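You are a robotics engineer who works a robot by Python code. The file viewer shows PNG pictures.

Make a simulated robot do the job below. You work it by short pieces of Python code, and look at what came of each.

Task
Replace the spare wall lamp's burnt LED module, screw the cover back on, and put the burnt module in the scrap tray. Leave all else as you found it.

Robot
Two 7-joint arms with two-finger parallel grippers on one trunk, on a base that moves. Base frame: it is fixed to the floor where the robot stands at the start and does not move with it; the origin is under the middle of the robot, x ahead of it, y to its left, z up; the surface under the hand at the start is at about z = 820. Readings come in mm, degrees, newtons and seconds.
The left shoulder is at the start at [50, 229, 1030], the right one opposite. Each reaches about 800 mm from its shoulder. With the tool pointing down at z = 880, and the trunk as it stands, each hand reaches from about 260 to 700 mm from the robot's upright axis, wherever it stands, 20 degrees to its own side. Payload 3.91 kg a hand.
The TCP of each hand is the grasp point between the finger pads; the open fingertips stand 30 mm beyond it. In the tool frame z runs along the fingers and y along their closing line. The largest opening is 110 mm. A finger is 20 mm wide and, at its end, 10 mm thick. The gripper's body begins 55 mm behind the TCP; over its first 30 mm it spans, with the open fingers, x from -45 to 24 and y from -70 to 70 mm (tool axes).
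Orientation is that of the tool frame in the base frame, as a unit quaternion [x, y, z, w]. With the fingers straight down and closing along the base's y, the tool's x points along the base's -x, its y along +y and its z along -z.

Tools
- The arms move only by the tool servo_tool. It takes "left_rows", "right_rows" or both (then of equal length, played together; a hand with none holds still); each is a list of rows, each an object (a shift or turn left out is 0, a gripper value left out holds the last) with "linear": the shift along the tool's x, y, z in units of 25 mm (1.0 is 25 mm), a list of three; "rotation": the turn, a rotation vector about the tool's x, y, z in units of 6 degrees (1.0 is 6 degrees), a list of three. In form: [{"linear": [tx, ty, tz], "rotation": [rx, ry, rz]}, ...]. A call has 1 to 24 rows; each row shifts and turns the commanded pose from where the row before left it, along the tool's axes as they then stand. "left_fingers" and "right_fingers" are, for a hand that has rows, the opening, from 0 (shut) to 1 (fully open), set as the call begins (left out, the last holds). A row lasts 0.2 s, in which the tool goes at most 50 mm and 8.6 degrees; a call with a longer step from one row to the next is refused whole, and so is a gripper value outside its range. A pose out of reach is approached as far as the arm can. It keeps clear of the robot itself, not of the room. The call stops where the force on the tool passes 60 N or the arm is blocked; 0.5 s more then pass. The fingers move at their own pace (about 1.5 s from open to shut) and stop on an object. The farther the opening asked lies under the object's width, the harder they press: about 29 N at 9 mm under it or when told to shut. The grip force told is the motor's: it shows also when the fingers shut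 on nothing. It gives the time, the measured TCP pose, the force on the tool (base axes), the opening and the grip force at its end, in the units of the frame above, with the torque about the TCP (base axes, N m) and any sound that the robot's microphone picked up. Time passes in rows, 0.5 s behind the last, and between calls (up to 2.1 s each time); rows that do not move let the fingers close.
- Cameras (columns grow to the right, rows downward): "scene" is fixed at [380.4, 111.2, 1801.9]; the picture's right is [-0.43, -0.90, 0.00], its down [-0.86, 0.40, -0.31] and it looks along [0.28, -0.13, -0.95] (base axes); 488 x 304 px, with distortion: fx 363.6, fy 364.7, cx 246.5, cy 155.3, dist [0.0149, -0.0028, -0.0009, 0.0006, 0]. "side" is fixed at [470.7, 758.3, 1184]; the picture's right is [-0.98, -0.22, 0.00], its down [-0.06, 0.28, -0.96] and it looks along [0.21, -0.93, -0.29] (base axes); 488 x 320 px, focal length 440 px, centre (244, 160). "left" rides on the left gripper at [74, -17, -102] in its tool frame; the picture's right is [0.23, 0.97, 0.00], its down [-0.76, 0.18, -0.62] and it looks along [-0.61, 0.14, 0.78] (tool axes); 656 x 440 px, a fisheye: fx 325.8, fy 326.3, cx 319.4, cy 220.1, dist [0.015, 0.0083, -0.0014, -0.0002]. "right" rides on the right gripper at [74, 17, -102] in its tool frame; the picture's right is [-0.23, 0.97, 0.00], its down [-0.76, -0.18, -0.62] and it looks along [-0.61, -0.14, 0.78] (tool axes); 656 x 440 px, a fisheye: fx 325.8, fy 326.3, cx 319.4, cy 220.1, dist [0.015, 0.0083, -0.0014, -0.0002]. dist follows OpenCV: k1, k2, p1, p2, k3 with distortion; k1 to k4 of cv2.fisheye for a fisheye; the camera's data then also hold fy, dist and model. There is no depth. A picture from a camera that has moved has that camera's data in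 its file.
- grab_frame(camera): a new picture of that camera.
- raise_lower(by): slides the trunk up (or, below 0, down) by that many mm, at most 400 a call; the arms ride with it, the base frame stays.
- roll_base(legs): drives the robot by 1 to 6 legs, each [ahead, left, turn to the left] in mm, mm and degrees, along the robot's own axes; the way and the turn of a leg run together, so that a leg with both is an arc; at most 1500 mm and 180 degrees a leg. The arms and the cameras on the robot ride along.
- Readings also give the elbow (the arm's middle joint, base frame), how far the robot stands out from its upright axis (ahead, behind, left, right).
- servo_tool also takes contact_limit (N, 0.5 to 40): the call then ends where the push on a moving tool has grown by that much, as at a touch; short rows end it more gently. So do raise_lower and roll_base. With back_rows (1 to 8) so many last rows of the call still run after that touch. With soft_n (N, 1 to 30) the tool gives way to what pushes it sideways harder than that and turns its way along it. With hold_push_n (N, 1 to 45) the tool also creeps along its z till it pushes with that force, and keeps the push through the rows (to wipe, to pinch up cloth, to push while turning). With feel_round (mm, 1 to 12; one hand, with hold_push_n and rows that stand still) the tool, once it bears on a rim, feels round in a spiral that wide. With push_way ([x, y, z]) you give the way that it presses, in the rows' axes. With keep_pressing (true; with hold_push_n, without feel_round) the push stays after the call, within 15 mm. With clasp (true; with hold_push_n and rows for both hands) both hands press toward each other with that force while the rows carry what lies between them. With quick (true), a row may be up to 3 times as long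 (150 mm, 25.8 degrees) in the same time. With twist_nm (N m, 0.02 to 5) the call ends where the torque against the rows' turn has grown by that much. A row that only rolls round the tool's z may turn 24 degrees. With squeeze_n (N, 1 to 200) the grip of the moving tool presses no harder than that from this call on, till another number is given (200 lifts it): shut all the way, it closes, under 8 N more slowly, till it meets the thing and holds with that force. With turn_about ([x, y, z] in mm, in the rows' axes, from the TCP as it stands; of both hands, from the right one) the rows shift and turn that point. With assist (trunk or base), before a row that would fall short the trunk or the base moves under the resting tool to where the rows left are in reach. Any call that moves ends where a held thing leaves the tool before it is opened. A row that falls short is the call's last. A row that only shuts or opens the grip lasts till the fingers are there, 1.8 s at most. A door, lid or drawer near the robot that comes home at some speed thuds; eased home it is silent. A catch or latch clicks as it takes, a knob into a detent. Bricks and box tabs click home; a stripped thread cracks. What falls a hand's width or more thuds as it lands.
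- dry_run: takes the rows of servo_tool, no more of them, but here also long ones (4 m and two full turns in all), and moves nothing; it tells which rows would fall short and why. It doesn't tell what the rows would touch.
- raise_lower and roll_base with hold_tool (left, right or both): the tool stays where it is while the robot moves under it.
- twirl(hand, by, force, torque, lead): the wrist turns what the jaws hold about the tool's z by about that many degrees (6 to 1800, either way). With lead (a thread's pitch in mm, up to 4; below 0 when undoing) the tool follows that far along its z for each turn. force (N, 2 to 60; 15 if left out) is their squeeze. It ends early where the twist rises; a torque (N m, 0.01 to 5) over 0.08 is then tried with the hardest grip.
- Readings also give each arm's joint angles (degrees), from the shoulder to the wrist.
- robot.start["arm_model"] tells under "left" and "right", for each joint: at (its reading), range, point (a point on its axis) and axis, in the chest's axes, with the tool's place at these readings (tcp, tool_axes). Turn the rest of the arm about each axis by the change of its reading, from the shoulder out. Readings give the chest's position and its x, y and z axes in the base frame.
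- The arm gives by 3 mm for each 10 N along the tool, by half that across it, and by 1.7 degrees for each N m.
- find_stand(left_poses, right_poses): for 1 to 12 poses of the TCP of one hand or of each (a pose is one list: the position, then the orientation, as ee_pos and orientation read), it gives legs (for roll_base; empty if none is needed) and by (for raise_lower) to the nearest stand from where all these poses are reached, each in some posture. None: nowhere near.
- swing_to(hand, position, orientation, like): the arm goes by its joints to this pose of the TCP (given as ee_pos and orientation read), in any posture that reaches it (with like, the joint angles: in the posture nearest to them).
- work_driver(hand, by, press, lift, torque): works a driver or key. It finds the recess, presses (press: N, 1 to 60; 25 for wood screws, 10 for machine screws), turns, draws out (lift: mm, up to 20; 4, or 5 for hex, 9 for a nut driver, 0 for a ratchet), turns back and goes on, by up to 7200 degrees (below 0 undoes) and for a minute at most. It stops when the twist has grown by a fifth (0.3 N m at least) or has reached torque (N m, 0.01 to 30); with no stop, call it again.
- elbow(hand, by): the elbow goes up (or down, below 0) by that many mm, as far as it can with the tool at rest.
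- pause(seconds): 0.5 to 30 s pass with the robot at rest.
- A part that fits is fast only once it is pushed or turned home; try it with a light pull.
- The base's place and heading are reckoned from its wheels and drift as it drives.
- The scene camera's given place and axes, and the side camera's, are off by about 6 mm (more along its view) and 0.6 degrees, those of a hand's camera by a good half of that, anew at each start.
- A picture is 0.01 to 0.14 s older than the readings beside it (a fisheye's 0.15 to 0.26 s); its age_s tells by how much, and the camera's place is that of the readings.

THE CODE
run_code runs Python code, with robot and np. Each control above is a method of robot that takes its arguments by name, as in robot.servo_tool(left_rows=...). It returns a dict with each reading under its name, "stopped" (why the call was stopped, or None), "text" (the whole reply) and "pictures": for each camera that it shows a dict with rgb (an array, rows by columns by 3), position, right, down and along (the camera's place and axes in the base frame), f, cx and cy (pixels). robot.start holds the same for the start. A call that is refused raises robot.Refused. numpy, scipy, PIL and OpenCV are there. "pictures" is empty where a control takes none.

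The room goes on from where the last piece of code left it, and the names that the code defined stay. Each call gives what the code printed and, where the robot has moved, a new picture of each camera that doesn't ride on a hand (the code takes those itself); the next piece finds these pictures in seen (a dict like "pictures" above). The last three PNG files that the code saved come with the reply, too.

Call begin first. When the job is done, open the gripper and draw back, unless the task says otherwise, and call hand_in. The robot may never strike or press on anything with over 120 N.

Request:
begin()

```text
The code runs in /workdir/runs/start0.
time: 0.0
left_ee_pos: [497.6, 260.6, 1087.8]
left_orientation: [0.0, 1.0, 0.0, -0.001]
left_force: [-0.1, -0.3, 0.6]
left_torque: [0.0, -0.04, -0.01]
left_width: 110.1
left_gripper_force: 0.0
left_joint angles: [117.1, 39.6, -86.8, 73.6, -74.5, 115.2, -141.9]
left_elbow: [273.4, 413.4, 1148.2]
right_ee_pos: [461.9, -130.2, 1008.0]
right_orientation: [0.0, 1.0, 0.0, 0.0]
right_force: [-0.2, 0.7, -0.6]
right_torque: [-0.05, -0.03, -0.05]
right_width: 109.9
right_gripper_force: 0.1
right_joint angles: [102.9, 31.0, -77.0, 90.9, -78.0, 109.1, -116.8]
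right_elbow: [320.7, -372.9, 1095.7]
trunk travel left (down, up): [-250.0, 253.0]
robot x, y, heading: [-3.7, -1.5, 0.1]
stands out: [545.0, 295.0, 474.0, 439.0]
chest position: [0.5, 0.3, 1028.8]
chest axes: [[1.0, 0.0, 0.0], [0.0, 1.0, 0.0], [0.0, 0.0, 1.0]]
at 0 s; pictures: scene, side
```

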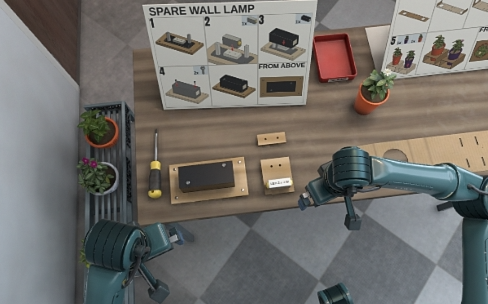

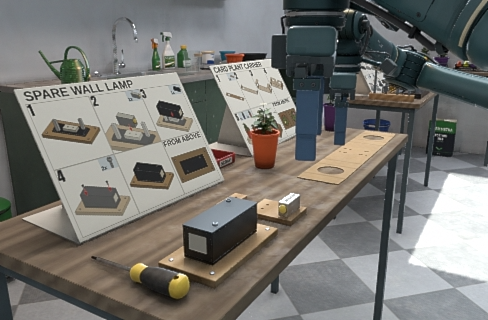

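```python
from PIL import Image
import cv2, json
print(robot.start.keys())
print(json.dumps(robot.start['arm_model'],default=lambda o: np.asarray(o).tolist())[:3000])
def save(p,name,scale=1,crop=None):
    im=Image.fromarray(np.asarray(p['rgb'] if isinstance(p,dict) else p).astype(np.uint8))
    if crop: im=im.crop(crop)
    if scale!=1: im=im.resize((int(im.width*scale),int(im.height*scale)),Image.LANCZOS)
    im.save(name)
L=robot.grab_frame(camera='left'); R=robot.grab_frame(camera='right')
print(L.keys())
print({k:v for k,v in L['pictures']['left'].items() if k!='rgb'})
save(L['pictures']['left'],'l.png',1.5); save(R['pictures']['right'],'r.png',1.5)
save(robot.start['pictures']['scene'],'s.png',3)
```

```text
dict_keys(['stopped', 'text', 'time', 'left_ee_pos', 'left_orientation', 'left_force', 'left_torque', 'left_width', 'left_gripper_force', 'left_joint angles', 'left_elbow', 'right_ee_pos', 'right_orientation', 'right_force', 'right_torque', 'right_width', 'right_gripper_force', 'right_joint angles', 'right_elbow', 'trunk travel left (down, up)', 'robot x, y, heading', 'stands out', 'chest position', 'chest axes', 'pictures', 'arm_model'])
{"left": {"at": [117.1, 39.62, -86.78, 73.58, -74.55, 115.16, -141.91], "range": [[-66.0, 170.0], [-23.0, 147.0], [-147.0, 147.0], [2.0, 144.0], [-164.0, 164.0], [-115.0, 115.0], [-172.0, 172.0]], "point": [[50.0, 164.6, 0.0], [50.0, 229.0, 0.0], [113.8, 288.3, 32.6], [273.4, 411.3, 115.6], [351.9, 374.4, 161.2], [497.4, 260.6, 248.0], [497.4, 260.6, 193.0]], "axis": [[0.0, -1.0, 0.0], [-0.4555, 0.0, 0.8902], [-0.6858, -0.6376, -0.3509], [0.4867, -0.0433, -0.8725], [-0.713, 0.5574, -0.4254], [0.6162, 0.7876, -0.0007], [0.0003, 0.0007, 1.0]], "slides": [false, false, false, false, false, false, false], "tcp": [497.4, 260.5, 58.0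], "tool_axes": [[-1.0, -0.0009, 0.0003], [-0.0009, 1.0, -0.0007], [-0.0003, -0.0007, -1.0]]}, "right": {"at": [102.92, 31.04, -77.04, 90.9, -77.97, 109.15, -116.82], "range": [[-66.0, 170.0], [-23.0, 147.0], [-147.0, 147.0], [2.0, 144.0], [-164.0, 164.0], [-115.0, 115.0], [-172.0, 172.0]], "point": [[50.0, -164.6, 0.0], [50.0, -229.0, 0.0], [127.7, -276.9, 17.8], [317.7, -372.1, 66.0], [375.5, -301.3, 101.4], [462.5, -129.3, 168.3], [462.4, -129.3, 113.3]], "axis": [[0.0, -1.0, 0.0], [0.2236, 0.0, -0.9747], [0.8352, -0.5156, 0.1916], [-0.3306, -0.1922, 0.924], [0.4264, 0.843, 0.3279], [-0.8923, 0.4514, 0.0001], [-0.0002, -0.0001, -1.0]], "slides": [false, false, false, false, false, false, false], "tcp": [462.4, -129.3, -21.7], "tool_axes": [[-1.0, 0.0002, 0.0002], [0.0002, 1.0, -0.0001], [-0.0002, -0.0001, -1.0]]}}
dict_keys(['stopped', 'text', 'taken', 'pictures'])
{'position': array([ 423.4,  242.6, 1189.7]), 'right': array([-2.282e-01,  9.736e-01,  7.000e-04]), 'down': array([0.7607, 0.1779, 0.6242]), 'along': array([ 0.6077,  0.143 , -0.7812]), 'f': 325.8, 'cx': 319.4, 'cy': 220.1, 'fy': 326.3, 'dist': array([ 0.015 ,  0.0083, -0.0014, -0.0002]), 'model': 'fisheye', 'age_s': 0.234}
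at 0 s; pictures: l.png, r.png, s.png
```

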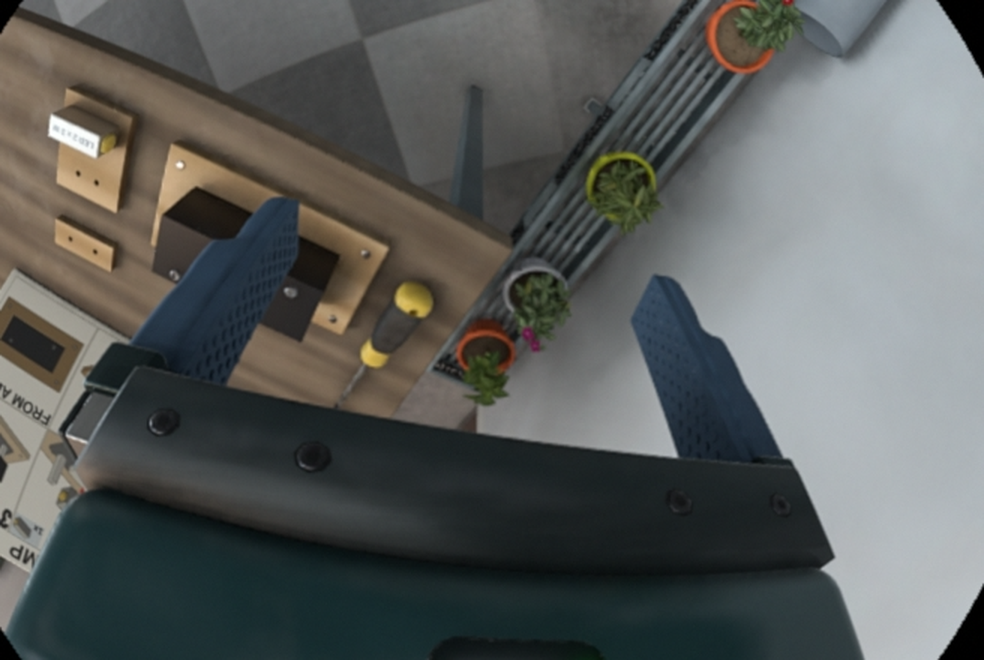

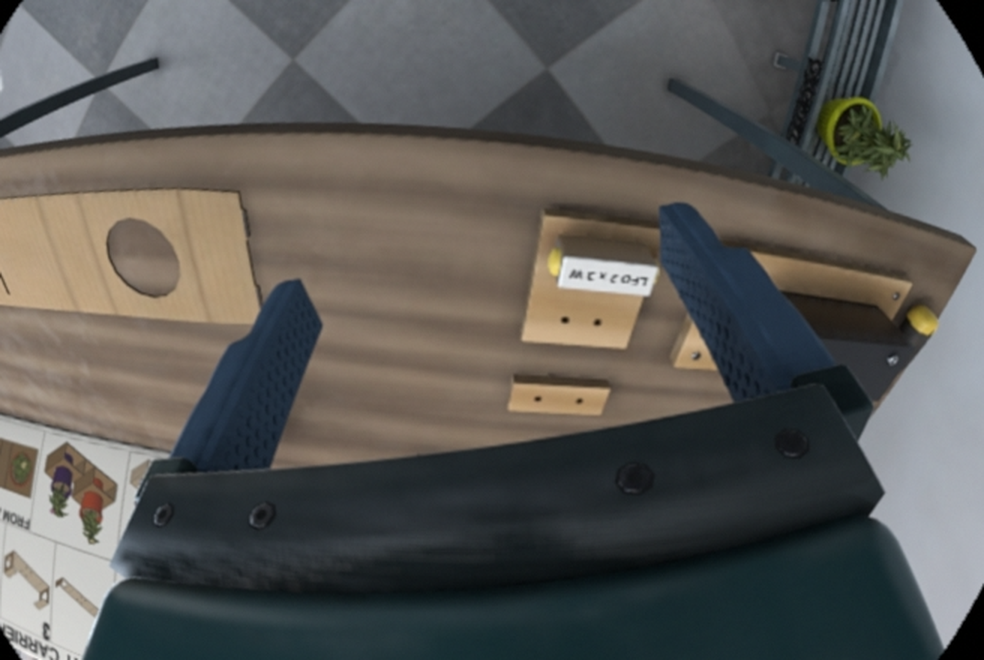

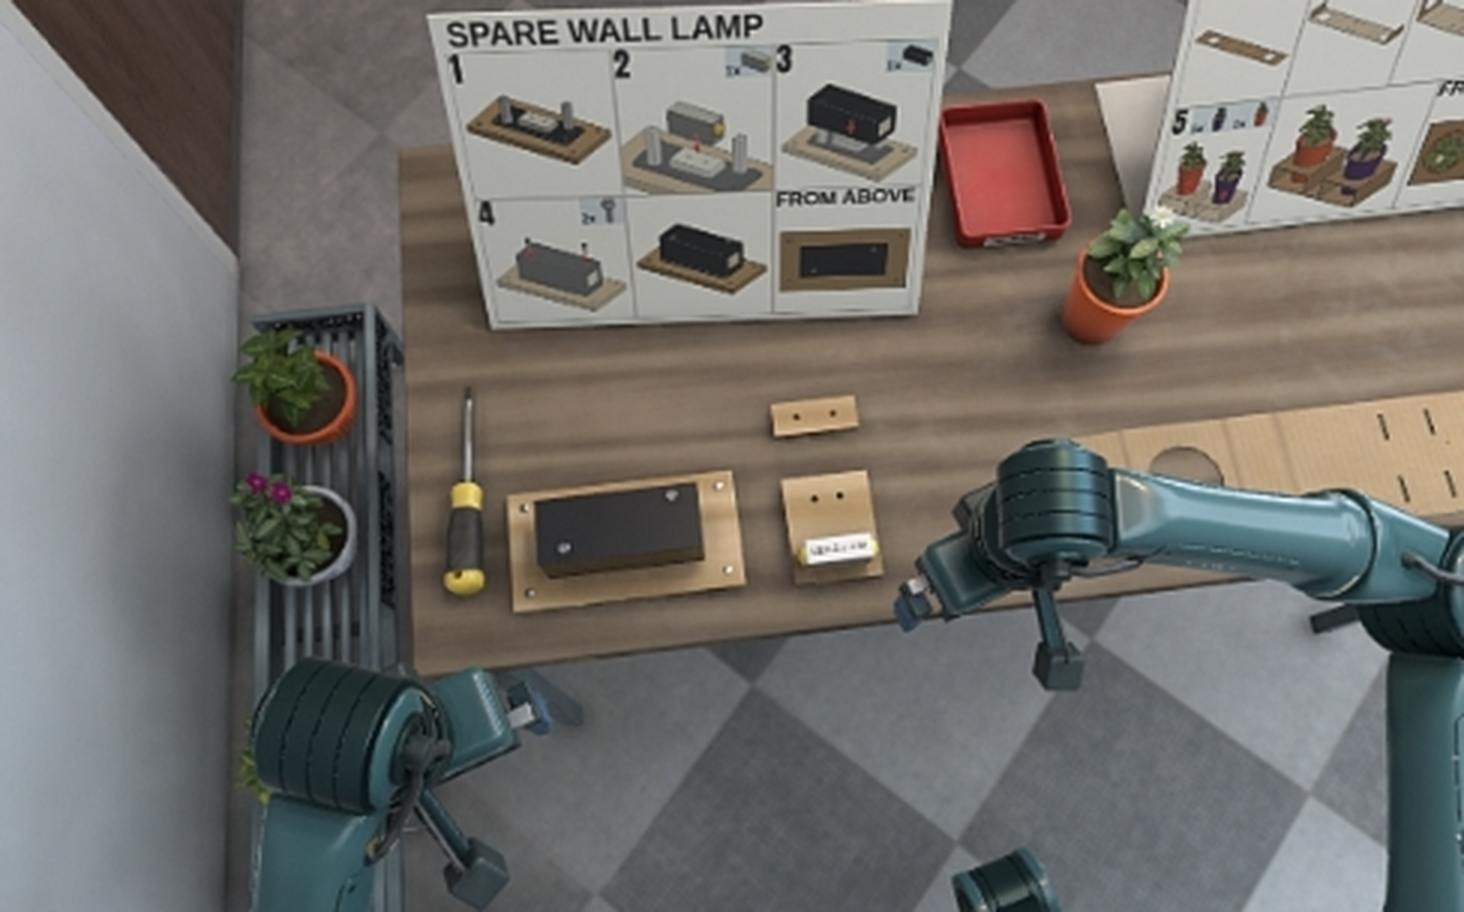

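```python
from scipy.spatial.transform import Rotation as Rot
np.set_printoptions(precision=2,suppress=True,linewidth=160)
def camKD(p):
    K=np.array([[p['f'],0,p['cx']],[0,p.get('fy',p['f']),p['cy']],[0,0,1.]])
    return K,np.array(p.get('dist',[0,0,0,0,0]),float)
def camR(p):
    M=np.array([p['right'],p['down'],p['along']],float).T
    U,_,Vt=np.linalg.svd(M); return U@Vt
def ray(p,uv):
    K,D=camKD(p); a=np.array(uv,float).reshape(1,1,2)
    if p.get('model')=='fisheye': n=cv2.fisheye.undistortPoints(a,K,D).ravel()
    else: n=cv2.undistortPoints(a,K,D).ravel()
    d=camR(p)@np.array([n[0],n[1],1]); return np.array(p['position'],float),d/np.linalg.norm(d)
def onz(p,uv,z):
    o,d=ray(p,uv); return o+d*(z-o[2])/d[2]
def proj(p,X):
    K,D=camKD(p); X=np.array(X,float).reshape(-1,3); c=(X-p['position'])@camR(p)
    if p.get('model')=='fisheye':
        r=np.hypot(c[:,0],c[:,1]); th=np.arctan2(r,c[:,2]); td=th*(1+D[0]*th**2+D[1]*th**4+D[2]*th**6+D[3]*th**8)
        s=td/np.maximum(r,1e-9); return np.c_[K[0,0]*c[:,0]*s+K[0,2],K[1,1]*c[:,1]*s+K[1,2]].squeeze()
    return cv2.projectPoints(c.reshape(-1,1,3),np.zeros(3),np.zeros(3),K,D)[0].squeeze()
def tri(obs):
    A=np.zeros((3,3)); b=np.zeros(3); rs=[]
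    for p,uv in obs:
        o,d=ray(p,uv); M=np.eye(3)-np.outer(d,d); A+=M; b+=M@o; rs.append((o,M))
    X=np.linalg.solve(A,b); return X,[float(np.linalg.norm(M@(X-o))) for o,M in rs]
S=robot.start['pictures']['scene']; SD=robot.start['pictures']['side']
print({k:v for k,v in S.items() if k!='rgb'}); print({k:v for k,v in SD.items() if k!='rgb'})
for n,uv,z in [('tab corner',(415,676),820),('tab edge',(900,617),820),('tab far',(399,150),820),('boardNL',(513,611),830),('boardNR',(745,585),830),('boardFR',(732,471),830),('boardFL',(508,495),830),('scrA',(564,547),880),('scrB',(671,495),880),('drv tip',(469,388),825),('drv butt',(464,594),835),('mod',(838,549),860),('hole1',(814,498),830),('hole2',(840,495),830),('bh1',(796,417),830),('bh2',(833,413),830),('tray',(1005,170),825),('plant',(1090,325),820),('card l',(492,328),820),('card r',(917,315),820)]:
    print(n,onz(S,(np.array(uv)+.5)/3-.5,z))
save(SD,'sd.png',3)
save(S,'s.png',6,(135,0,325,115))
```

```text
{'position': array([ 380.4,  111.2, 1801.9]), 'right': array([-0.43, -0.9 ,  0.  ]), 'down': array([-0.86,  0.4 , -0.31]), 'along': array([ 0.28, -0.13, -0.95]), 'f': 363.6, 'cx': 246.5, 'cy': 155.3, 'fy': 364.7, 'dist': array([ 0.01, -0.  , -0.  ,  0.  ,  0.  ]), 'model': 'radial', 'age_s': 0.054}
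{'position': array([ 470.7,  758.3, 1184. ]), 'right': array([-0.98, -0.22,  0.  ]), 'down': array([-0.06,  0.28, -0.96]), 'along': array([ 0.21, -0.93, -0.29]), 'f': 439.6, 'cx': 244.0, 'cy': 160.0, 'age_s': 0.061}
tab corner [621.   318.49 820.  ]
tab edge [483.71 -97.23 820.  ]
tab far [1141.4   147.81  820.  ]
boardNL [635.56 217.16 830.  ]
boardNR [568.17  18.3  830.  ]
boardFR [671.36 -16.95 830.  ]
boardFL [738.85 181.56 830.  ]
scrA [655.78 151.13 880.  ]
scrB [659.18  47.79 880.  ]
drv tip [857.11 176.63 825.  ]
drv butt [667.34 250.79 835.  ]
mod [556.54 -67.34 860.  ]
hole1 [615.04 -74.77 830.  ]
hole2 [607.34 -97.95 830.  ]
bh1 [694.27 -94.98 830.  ]
bh2 [ 682.89 -128.69  830.  ]
tray [ 848.21 -411.    825.  ]
plant [ 660.72 -402.43  820.  ]
card l [909.72 133.7  820.  ]
card r [ 743.27 -253.23  820.  ]
at 0 s; pictures: sd.png, s.png
```

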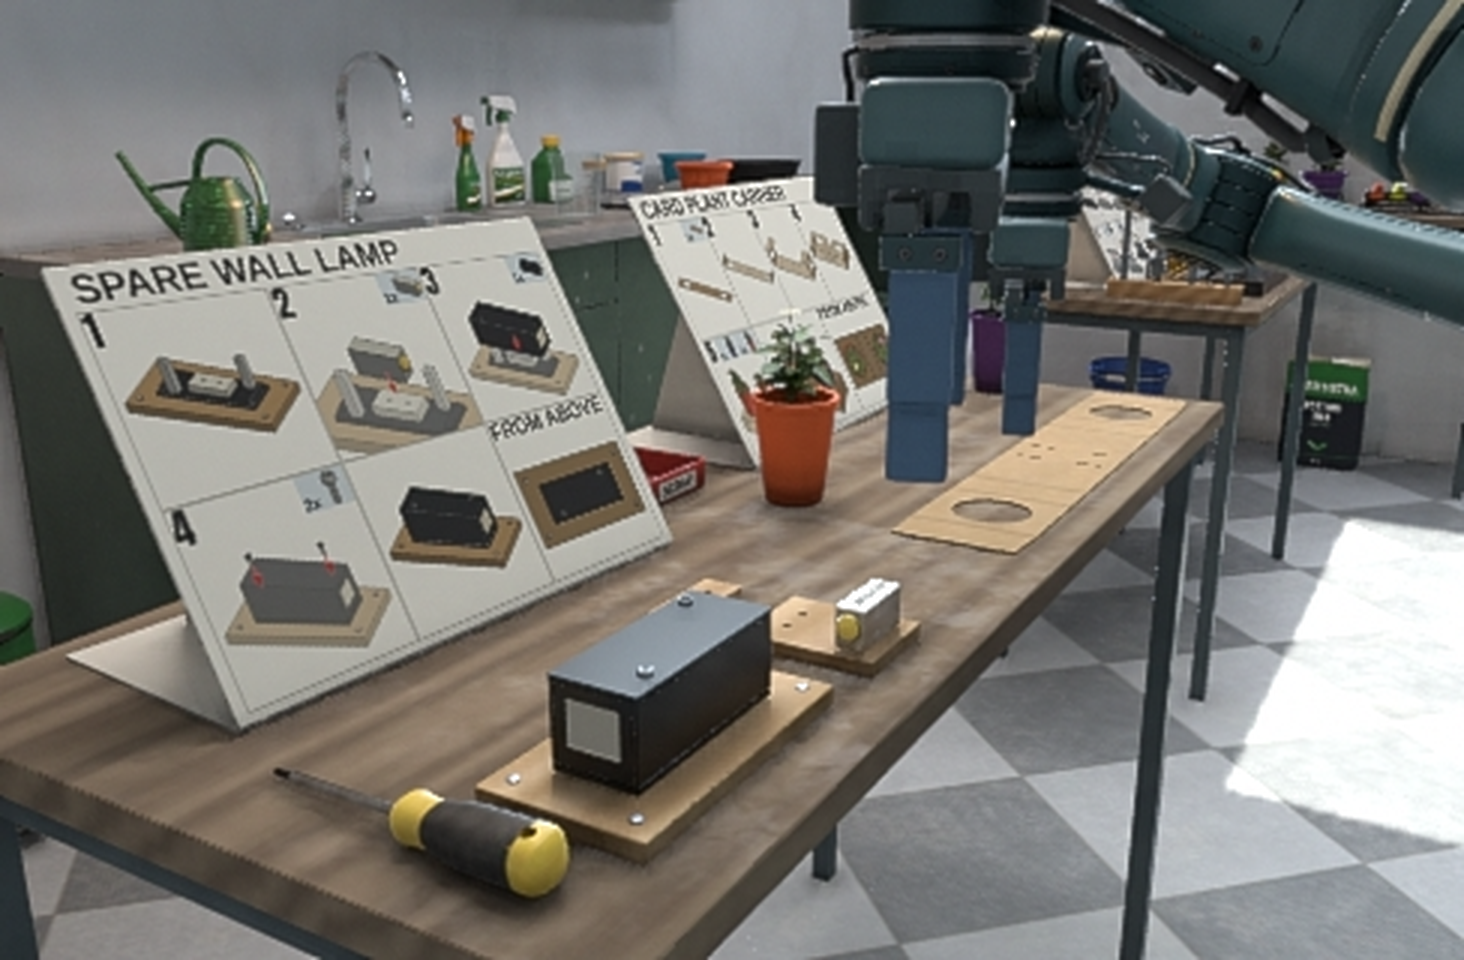

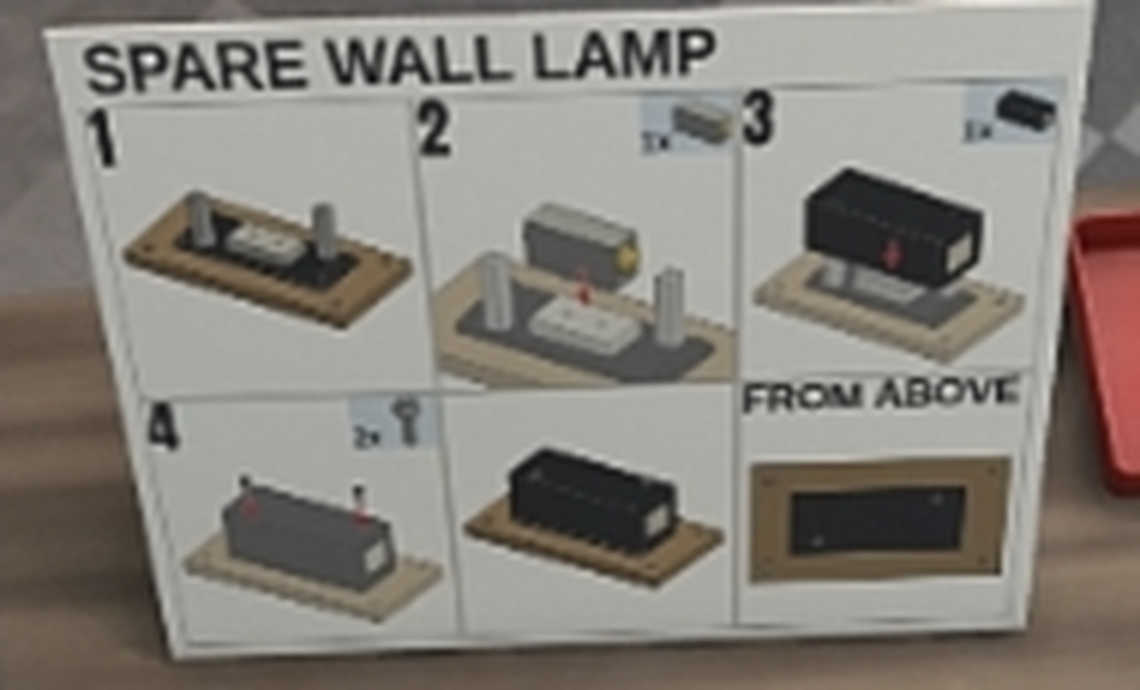

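```python
def s3(uv): return (np.array(uv)+.5)/3-.5
ang=np.radians(-18.3); nrm=np.array([np.cos(ang),np.sin(ang),0]); lft=np.array([-np.sin(ang),np.cos(ang),0])
for n,uv,z in [('wall1',(240,265),0),('wall2',(227,900),0),('rack top R',(375,307),0),('rack top R',(375,307),500),('rack foot',(400,350),0),('rackR near',(383,660),400),('tab corner',(415,676),820),('butt',(464,594),835),('tray',(1005,170),825),('mod',(838,549),860),('scrA',(564,547),890)]:
    X=onz(S,s3(uv),z); print(n,X,X@nrm,X@lft)
for n,a,b in [('scrA',(564,547),(645,670)),('scrB',(671,495),(685,600)),('tip',(469,388),(276,772)),('bscrew NL',(530,593),(636,819)),('bscrew FL',(524,508),(514,778)),('bscrew NR',(728,569),(803,686))]:
    print(n,tri([(S,s3(a)),(SD,s3(b))]))
Lp=L['pictures']['left']; Rp=R['pictures']['right']
def s15(uv): return (np.array(uv)+.5)/1.5-.5
print(tri([(Lp,s15((290,292))),(Rp,s15((892,358)))]))
print(tri([(Lp,s15((78,173))),(Rp,s15((565,320)))]))
```

```text
wall1 [1667.95  527.14    0.  ] 1418.0768988104094 1024.2020577380174
wall2 [624.22 866.81   0.  ] 320.47512575322 1018.9698262623855
rack top R [1481.52  330.38    0.  ] 1302.852947609483 778.8556997478926
rack top R [1175.97  269.56  500.  ] 1031.8591474490754 625.1743477349863
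rack foot [1381.44  318.05    0.  ] 1211.7108520866843 735.7228227373389
rackR near [760.4  437.19 400.  ] 584.6640635451384 653.8419806277115
tab corner [621.   318.49 820.  ] 489.58972478650577 497.37234378424967
butt [667.34 250.79 835.  ] 554.8413238991077 447.64284417828105
tray [ 848.21 -411.    825.  ] 934.3579467756007 -123.88141751594135
mod [556.54 -67.34 860.  ] 549.5410427210909 110.81775479507081
scrA [652.79 150.7  890.  ] 572.4610439128959 348.046398028025
scrA (array([654.01, 150.89, 890.93]), [1.4476645669058887, 1.4476645669060426])
scrB (array([658.53,  48.73, 889.73]), [2.2108319927848297, 2.2108319927850286])
tip (array([860.46, 177.27, 820.31]), [0.9960480317516485, 0.9960480317518536])
bscrew NL (array([645.84, 197.46, 831.07]), [1.7885890301673255, 1.7885890301671814])
bscrew FL (array([721.49, 172.89, 831.43]), [1.12003675279348, 1.1200367527933475])
bscrew NR (array([590.21,  26.13, 830.34]), [2.1170244848978155, 2.1170244848978603])
(array([646.46, 148.69, 899.82]), [0.8841087009311286, 0.8841087009311676])
(array([ 605.48, -100.24,  832.51]), [1.5097555837239622, 1.5097555837236503])
at 0 s; pictures: none, as the robot has not moved
```

```python
r=robot.raise_lower(by=60)
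r=robot.roll_base(legs=[[0,0,-18.4],[100,200,0]])
print(r['text'])
```

```text
time: 4.8
left_ee_pos: [709.5, 248.3, 1146.8]
left_orientation: [0.158, 0.987, 0.0, 0.0]
left_force: [-0.3, -0.2, 0.5]
left_torque: [0.01, 0.0, 0.02]
left_width: 110.1
left_gripper_force: 0.1
left_joint angles: [117.0, 39.7, -86.8, 73.7, -74.5, 115.1, -141.8]
left_elbow: [546.3, 462.1, 1203.9]
right_ee_pos: [554.8, -111.2, 1068.1]
right_orientation: [0.159, 0.987, 0.0, 0.0]
right_force: [0.0, 1.0, 0.4]
right_torque: [0.04, -0.03, 0.0]
right_width: 109.9
right_gripper_force: 0.0
right_joint angles: [102.8, 31.0, -77.0, 90.9, -78.1, 109.2, -116.8]
right_elbow: [341.6, -297.4, 1155.6]
trunk travel left (down, up): [-310.0, 193.0]
robot x, y, heading: [153.6, 159.9, -18.2]
stands out: [545.0, 295.0, 474.0, 440.0]
chest position: [155.6, 156.0, 1090.2]
chest axes: [[0.9494, -0.314, 0.0], [0.314, 0.9494, 0.0002], [0.0, -0.0002, 1.0]]
at 5 s; pictures: scene, side
```

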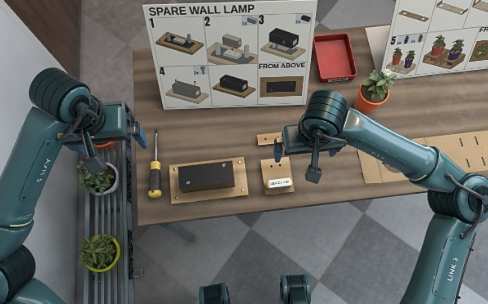

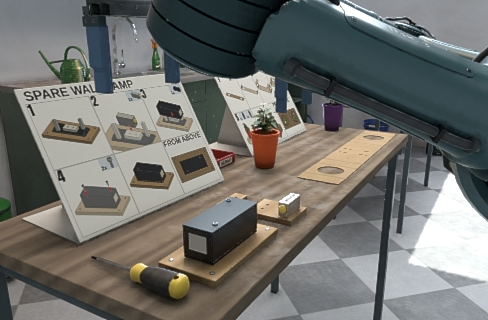

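```python
TA=np.radians(-18.4); RT=Rot.from_euler('z',TA).as_matrix()   # table frame -> base
def T2B(v): return RT@np.array(v,float)
def B2T(v): return np.array(v,float)@RT
st=r
def upd(x):
    global st
    st=x; return x
def pose(h,s=None):
    s=s or st
    return B2T(s[h+'_ee_pos']), RT.T@Rot.from_quat(s[h+'_orientation']).as_matrix()
DOWN=np.diag([-1.,1,-1])
def Rx(a): return Rot.from_euler('x',a,degrees=True).as_matrix()
def Ry(a): return Rot.from_euler('y',a,degrees=True).as_matrix()
def Rz(a): return Rot.from_euler('z',a,degrees=True).as_matrix()
def down(yaw=0,pitch=0): return Rz(yaw)@Ry(pitch)@DOWN   # pitch<0: fingers point ahead
def mkrows(p0,R0,p1,R1,step=25,astep=6,n=None):
    p1=np.array(p1,float); rv=Rot.from_matrix(R0.T@R1).as_rotvec()
    if n is None: n=int(max(1,np.ceil(np.linalg.norm(p1-p0)/step),np.ceil(np.degrees(np.linalg.norm(rv))/astep)))
    rows=[]; Rc=R0.copy(); dR=Rot.from_rotvec(rv/n).as_matrix()
    for i in range(n):
        rows.append({'linear':list(map(float,Rc.T@((p1-p0)/n)/25)),'rotation':list(map(float,np.degrees(rv/n)/6))}); Rc=Rc@dR
    return rows
def show(h=None,s=None):
    s=s or st
    for k in ([h] if h else ['left','right']):
        p,Rm=pose(k,s)
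        print(k,'t',s['time'],'p',p,'z',np.round(Rm[:,2],3).tolist(),'y',np.round(Rm[:,1],3).tolist(),'F',B2T(s[k+'_force']),'T',B2T(s[k+'_torque']),'w',s[k+'_width'],'g',s[k+'_gripper_force'],'q',np.round(s[k+'_joint angles']).astype(int).tolist())
    if s.get('stopped'): print('STOPPED',s['stopped'])
    std={'time','left_ee_pos','left_orientation','left_force','left_torque','left_width','left_gripper_force','left_joint angles','left_elbow','right_ee_pos','right_orientation','right_force','right_torque','right_width','right_gripper_force','right_joint angles','right_elbow','trunk travel left (down, up)','robot x, y, heading','stands out','chest position','chest axes'}
    for ln in s['text'].split('\n'):
        if ln.split(':')[0] not in std and ln.strip(): print('  >',ln)
def move(h,p=None,Rm=None,step=25,astep=6,fingers=None,quiet=False,d=None,**kw):
    p0,R0=pose(h)
    if d is not None: p=p0+np.array(d,float)
    if p is None: p=p0
    if Rm is None: Rm=R0
    rows=mkrows(p0,R0,p,Rm,step,astep)
    while rows:
        a={h+'_rows':rows[:24]}; rows=rows[24:]
        if fingers is not None: a[h+'_fingers']=fingers
        upd(robot.servo_tool(**a,**kw))
        if st['stopped']: break
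    if not quiet or st['stopped']: show(h)
    return st
def dry(h,p,Rm):
    p0,R0=pose(h); rows=mkrows(p0,R0,p,Rm,n=12)
    print(robot.dry_run(**{h+'_rows':rows})['text'])
def grip(h,w,n=1,**kw):
    upd(robot.servo_tool(**{h+'_rows':[{} for _ in range(n)],h+'_fingers':w/110},**kw)); show(h); return st
PICS={}
def snap(h,name=None,scale=1.5,crop=None,fn=None):
    p=robot.grab_frame(camera=h)['pictures'][h]
    p=dict(p)
    if h in('left','right'):
        p['tool']=pose(h); p['hand']=h
    for k in('position','right','down','along'): p[k]=B2T(p[k])
    if name: PICS[name]=p; save(p,fn or name+'.png',scale,crop)
    return p
def toT(p):
    p=dict(p)
    for k in('position','right','down','along'): p[k]=B2T(p[k])
    return p
S0=toT(S); SD0=toT(SD)
show()
move('right',[520,230,1030],down(0))
p=snap('right','a1')
```

```text
left t 4.8 p [ 594.85  459.56 1146.8 ] z [0.0, 0.0, -1.0] y [-0.004, 1.0, 0.0] F [-0.22 -0.28  0.5 ] T [0.01 0.   0.02] w 110.1 g 0.1 q [117, 40, -87, 74, -74, 115, -142]
right t 4.8 p [ 561.54   69.61 1068.1 ] z [0.0, 0.0, -1.0] y [-0.002, 1.0, 0.0] F [-0.32  0.95  0.4 ] T [ 0.05 -0.02  0.  ] w 109.9 g 0.0 q [103, 31, -77, 91, -78, 109, -117]
right t 6.6 p [ 520.24  229.86 1031.  ] z [0.0, -0.002, -1.0] y [0.0, 1.0, -0.002] F [-0.47 -0.16  0.1 ] T [ 0.   -0.01  0.04] w 109.9 g 0.1 q [106, 9, -86, 86, -74, 97, -101]
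  > right joints allow a turn about the tool's z of: [310.0, -70.0]
at 7 s; pictures: scene, side, a1.png
```

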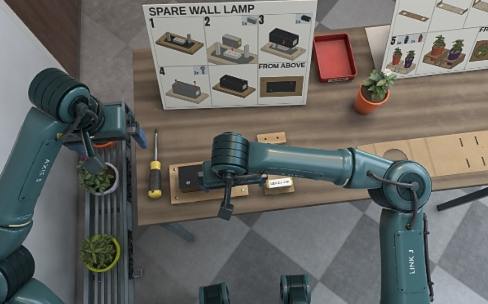

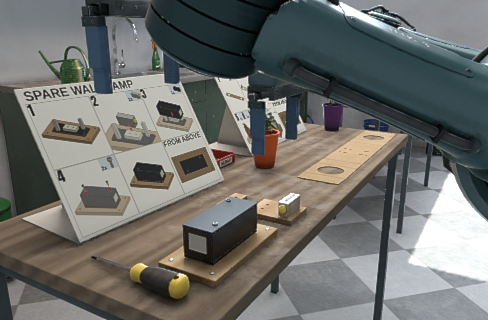

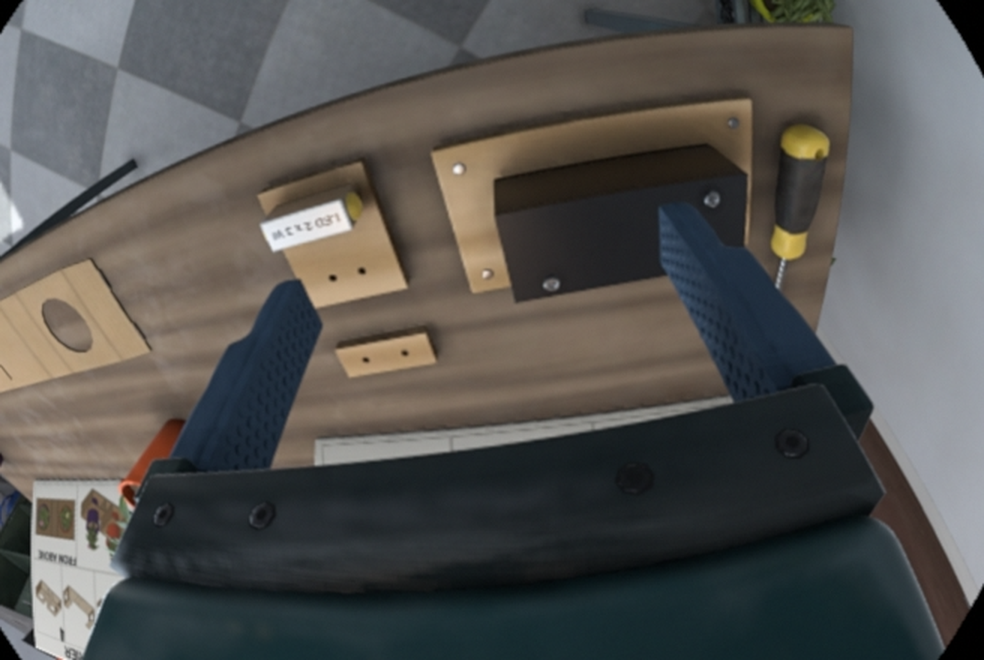

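```python
def ortho(p,c,z,size=(200,200),res=0.25,grid=10):
    # top-down view: up=+n, left=+l
    W=int(size[1]/res);H=int(size[0]/res)
    nn=c[0]+size[0]/2-(np.arange(H)+.5)*res; ll=c[1]+size[1]/2-(np.arange(W)+.5)*res
    N,Lg=np.meshgrid(nn,ll,indexing='ij'); X=np.c_[N.ravel(),Lg.ravel(),np.full(N.size,z)]
    uv=proj(p,X).astype(np.float32)
    im=cv2.remap(np.asarray(p['rgb']).astype(np.uint8),uv[:,0].reshape(H,W),uv[:,1].reshape(H,W),cv2.INTER_CUBIC)
    if grid:
        for v in np.arange(np.ceil(nn[-1]/grid)*grid,nn[0],grid):
            y=int((c[0]+size[0]/2-v)/res); cv2.line(im,(0,y),(8,y),(0,255,255),1); cv2.putText(im,'%d'%v,(10,y+4),0,0.35,(0,255,255),1)
        for v in np.arange(np.ceil(ll[-1]/grid)*grid,ll[0],grid):
            x=int((c[1]+size[1]/2-v)/res); cv2.line(im,(x,0),(x,8),(0,255,255),1); cv2.putText(im,'%d'%v,(x-10,20),0,0.35,(0,255,255),1)
    return im
def sheet(ims,name,cols=2):
    ims=[np.asarray(i['rgb'] if isinstance(i,dict) else i).astype(np.uint8) for i in ims]
    h=max(i.shape[0] for i in ims); w=max(i.shape[1] for i in ims); rows=(len(ims)+cols-1)//cols
    o=np.zeros((rows*h,cols*w,3),np.uint8)
    for k,i in enumerate(ims): o[(k//cols)*h:(k//cols)*h+i.shape[0],(k%cols)*w:(k%cols)*w+i.shape[1]]=i
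    Image.fromarray(o).save(name)
views=[([590,200,980],down(0)),([590,200,980],down(45)),([600,200,980],down(90)),([600,180,980],down(-45)),([620,110,930],down(0)),([620,280,960],down(0))]
for i,(pp,RR) in enumerate(views):
    move('right',pp,RR); upd(robot.pause(seconds=0.5)); PICS['r%d'%i]=snap('right')
sheet([PICS['r%d'%i] for i in range(6)],'sh.png')
```

```text
right t 7.8 p [590.17 198.96 979.9 ] z [-0.002, -0.0, -1.0] y [-0.002, 1.0, -0.0] F [ 0.   0.  -0.1] T [-0.    0.01  0.  ] w 109.9 g 0.0 q [100, 10, -90, 76, -81, 94, -114]
  > right joints allow a turn about the tool's z of: [310.0, -50.0]
right t 10.2 p [588.91 199.59 980.8 ] z [-0.001, 0.002, -1.0] y [-0.707, 0.707, 0.002] F [-0.25  0.13 -0.5 ] T [ 0.02  0.01 -0.01] w 109.9 g 0.0 q [99, 10, -88, 77, -82, 95, -158]
  > right joints allow a turn about the tool's z of: [350.0, -10.0]
right t 11.7 p [594.28 202.43 980.5 ] z [0.0, 0.003, -1.0] y [-0.856, 0.517, 0.001] F [-0.6   0.54  0.3 ] T [ 0.01 -0.04  0.  ] w 109.9 g 0.1 q [94, 10, -81, 75, -89, 100, -172]
  > right hand out of reach, approached as far as the arm can: row 3 (row 3: joint 7 at its end (1 is at the shoulder); short by 1.0 mm and 3.0 degrees)
  > right joints allow a turn about the tool's z of: [340.0, 0.0]
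right t 16.2 p [599.14 178.02 978.9 ] z [-0.001, -0.004, -1.0] y [0.71, 0.705, -0.003] F [-0.22  0.03 -0.3 ] T [-0.    0.04 -0.03] w 109.9 g 0.1 q [94, 13, -82, 77, -88, 100, -70]
  > right joints allow a turn about the tool's z of: [240.0, -100.0]
right t 18.7 p [621.17 110.84 930.4 ] z [-0.009, 0.003, -1.0] y [-0.004, 1.0, 0.003] F [ 0.51  0.38 -0.6 ] T [ 0.04  0.   -0.01] w 109.9 g 0.0 q [89, 23, -84, 80, -91, 96, -123]
  > right joints allow a turn about the tool's z of: [290.0, -50.0]
right t 21.0 p [618.84 282.58 960.2 ] z [0.005, -0.003, -1.0] y [-0.002, 1.0, -0.003] F [-0.35  0.1   1.  ] T [0.02 0.01 0.  ] w 109.9 g 0.1 q [94, -8, -84, 52, -91, 97, -120]
  > right joints allow a turn about the tool's z of: [290.0, -50.0]
at 21 s; pictures: scene, side, sh.png
```

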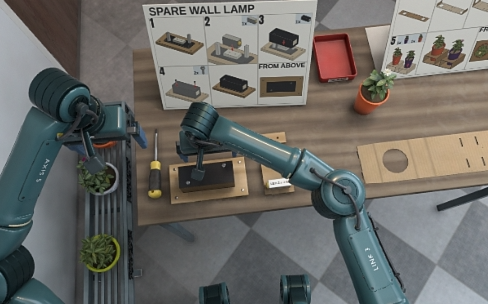

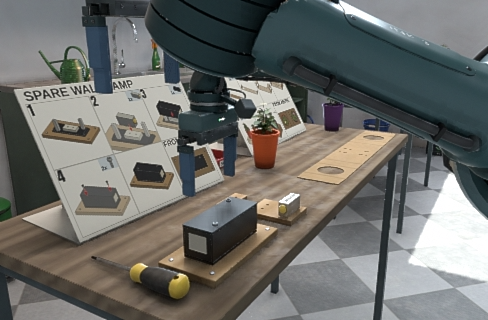

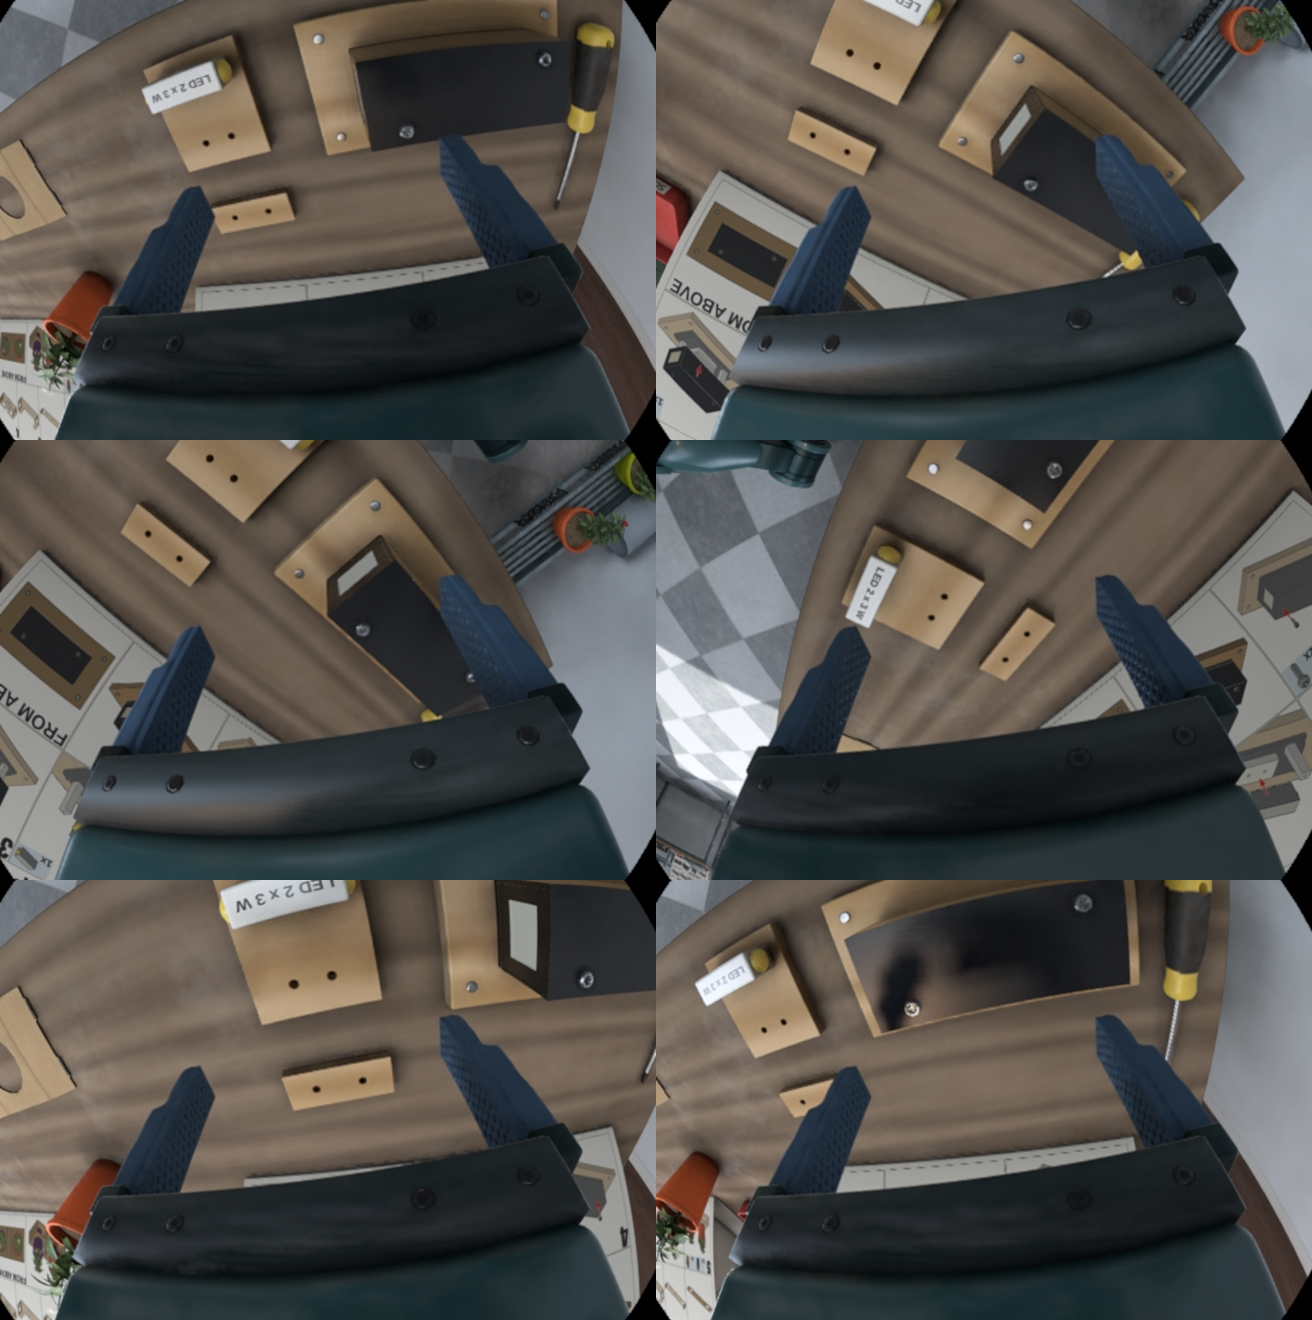

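```python
move('right',[560,0,1030],down(0))
views=[([590,330,1000],down(0)),([590,230,980],down(0)),([600,200,980],down(-45)),([600,200,980],down(-90)),([600,260,980],down(30)),([570,440,930],down(0)),([640,440,930],down(0))]
move('right',[480,-120,1030],down(0))
for i,(pp,RR) in enumerate(views):
    if i==5: move('left',[570,440,980],RR)
    move('left',pp,RR); upd(robot.pause(seconds=0.5)); PICS['l%d'%i]=snap('left')
sheet([PICS['l%d'%i] for i in range(7)],'sh.png')
```

```text
right t 24.3 p [ 558.55   -2.52 1029.4 ] z [0.003, 0.005, -1.0] y [-0.004, 1.0, 0.005] F [0.51 0.38 0.6 ] T [-0.03 -0.03 -0.04] w 109.9 g 0.1 q [103, 44, -84, 98, -78, 104, -124]
  > right joints allow a turn about the tool's z of: [300.0, -50.0]
right t 26.0 p [ 477.15 -118.34 1030.4 ] z [-0.004, -0.003, -1.0] y [0.006, 1.0, -0.003] F [ 0.79  0.16 -0.1 ] T [-0.    0.01  0.  ] w 109.9 g 0.2 q [104, 70, -82, 114, -76, 108, -132]
  > right joints allow a turn about the tool's z of: [300.0, -40.0]
left t 28.1 p [587.15 328.42 999.4 ] z [0.0, 0.0, -1.0] y [-0.004, 1.0, 0.0] F [ 0.47 -0.16  0.1 ] T [ 0.02 -0.02  0.  ] w 110.1 g 0.1 q [108, 31, -98, 89, -74, 92, -122]
  > left joints allow a turn about the tool's z of: [50.0, -310.0]
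left t 30.0 p [590.66 230.42 980.6 ] z [-0.005, 0.003, -1.0] y [0.006, 1.0, 0.003] F [0.13 0.57 0.  ] T [-0.02 -0.01  0.  ] w 110.1 g 0.0 q [106, 15, -98, 80, -74, 89, -116]
  > left joints allow a turn about the tool's z of: [50.0, -310.0]
left t 32.5 p [598.74 198.54 980.6 ] z [0.004, 0.001, -1.0] y [0.708, 0.706, 0.004] F [-0.6  -0.41  0.3 ] T [ 0.03 -0.01  0.01] w 110.1 g 0.0 q [103, 10, -94, 74, -77, 91, -161]
  > left joints allow a turn about the tool's z of: [10.0, -350.0]
left t 34.0 p [600.23 200.72 979.5 ] z [0.002, -0.001, -1.0] y [0.839, 0.544, 0.001] F [-0.28 -0.09  0.1 ] T [-0.04 -0.03  0.01] w 110.1 g 0.0 q [97, 10, -85, 74, -85, 98, -172]
  > left hand out of reach, approached as far as the arm can: row 3 (row 3: joint 7 at its end (1 is at the shoulder); short by 0.0 mm and 5.0 degrees)
  > left joints allow a turn about the tool's z of: [0.0, -350.0]
left t 37.8 p [601.31 261.47 982.3 ] z [0.001, -0.002, -1.0] y [-0.502, 0.865, -0.002] F [ 0.16 -0.16 -0.2 ] T [-0.04 -0.01  0.02] w 110.1 g 0.1 q [98, 20, -86, 81, -84, 97, -88]
  > left joints allow a turn about the tool's z of: [80.0, -260.0]
left t 40.3 p [567.08 440.1  980.4 ] z [-0.002, -0.002, -1.0] y [0.0, 1.0, -0.002] F [-0.66 -0.54  0.1 ] T [ 0.   -0.01  0.04] w 110.1 g 0.0 q [96, 50, -83, 99, -84, 100, -130]
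  > left joints allow a turn about the tool's z of: [40.0, -300.0]
left t 41.3 p [571.09 440.06 928.9 ] z [-0.004, -0.001, -1.0] y [-0.004, 1.0, -0.001] F [ 0.28  0.41 -0.6 ] T [ 0.02 -0.03  0.01] w 110.1 g 0.0 q [91, 50, -87, 99, -88, 94, -130]
  > left joints allow a turn about the tool's z of: [40.0, -300.0]
left t 42.9 p [640.22 437.87 930.4 ] z [-0.001, 0.006, -1.0] y [-0.004, 1.0, 0.006] F [ 0.09 -0.28  0.7 ] T [0.03 0.02 0.02] w 110.1 g 0.0 q [92, 40, -87, 80, -90, 94, -140]
  > left joints allow a turn about the tool's z of: [30.0, -310.0]
at 43 s; pictures: scene, side, sh.png
```

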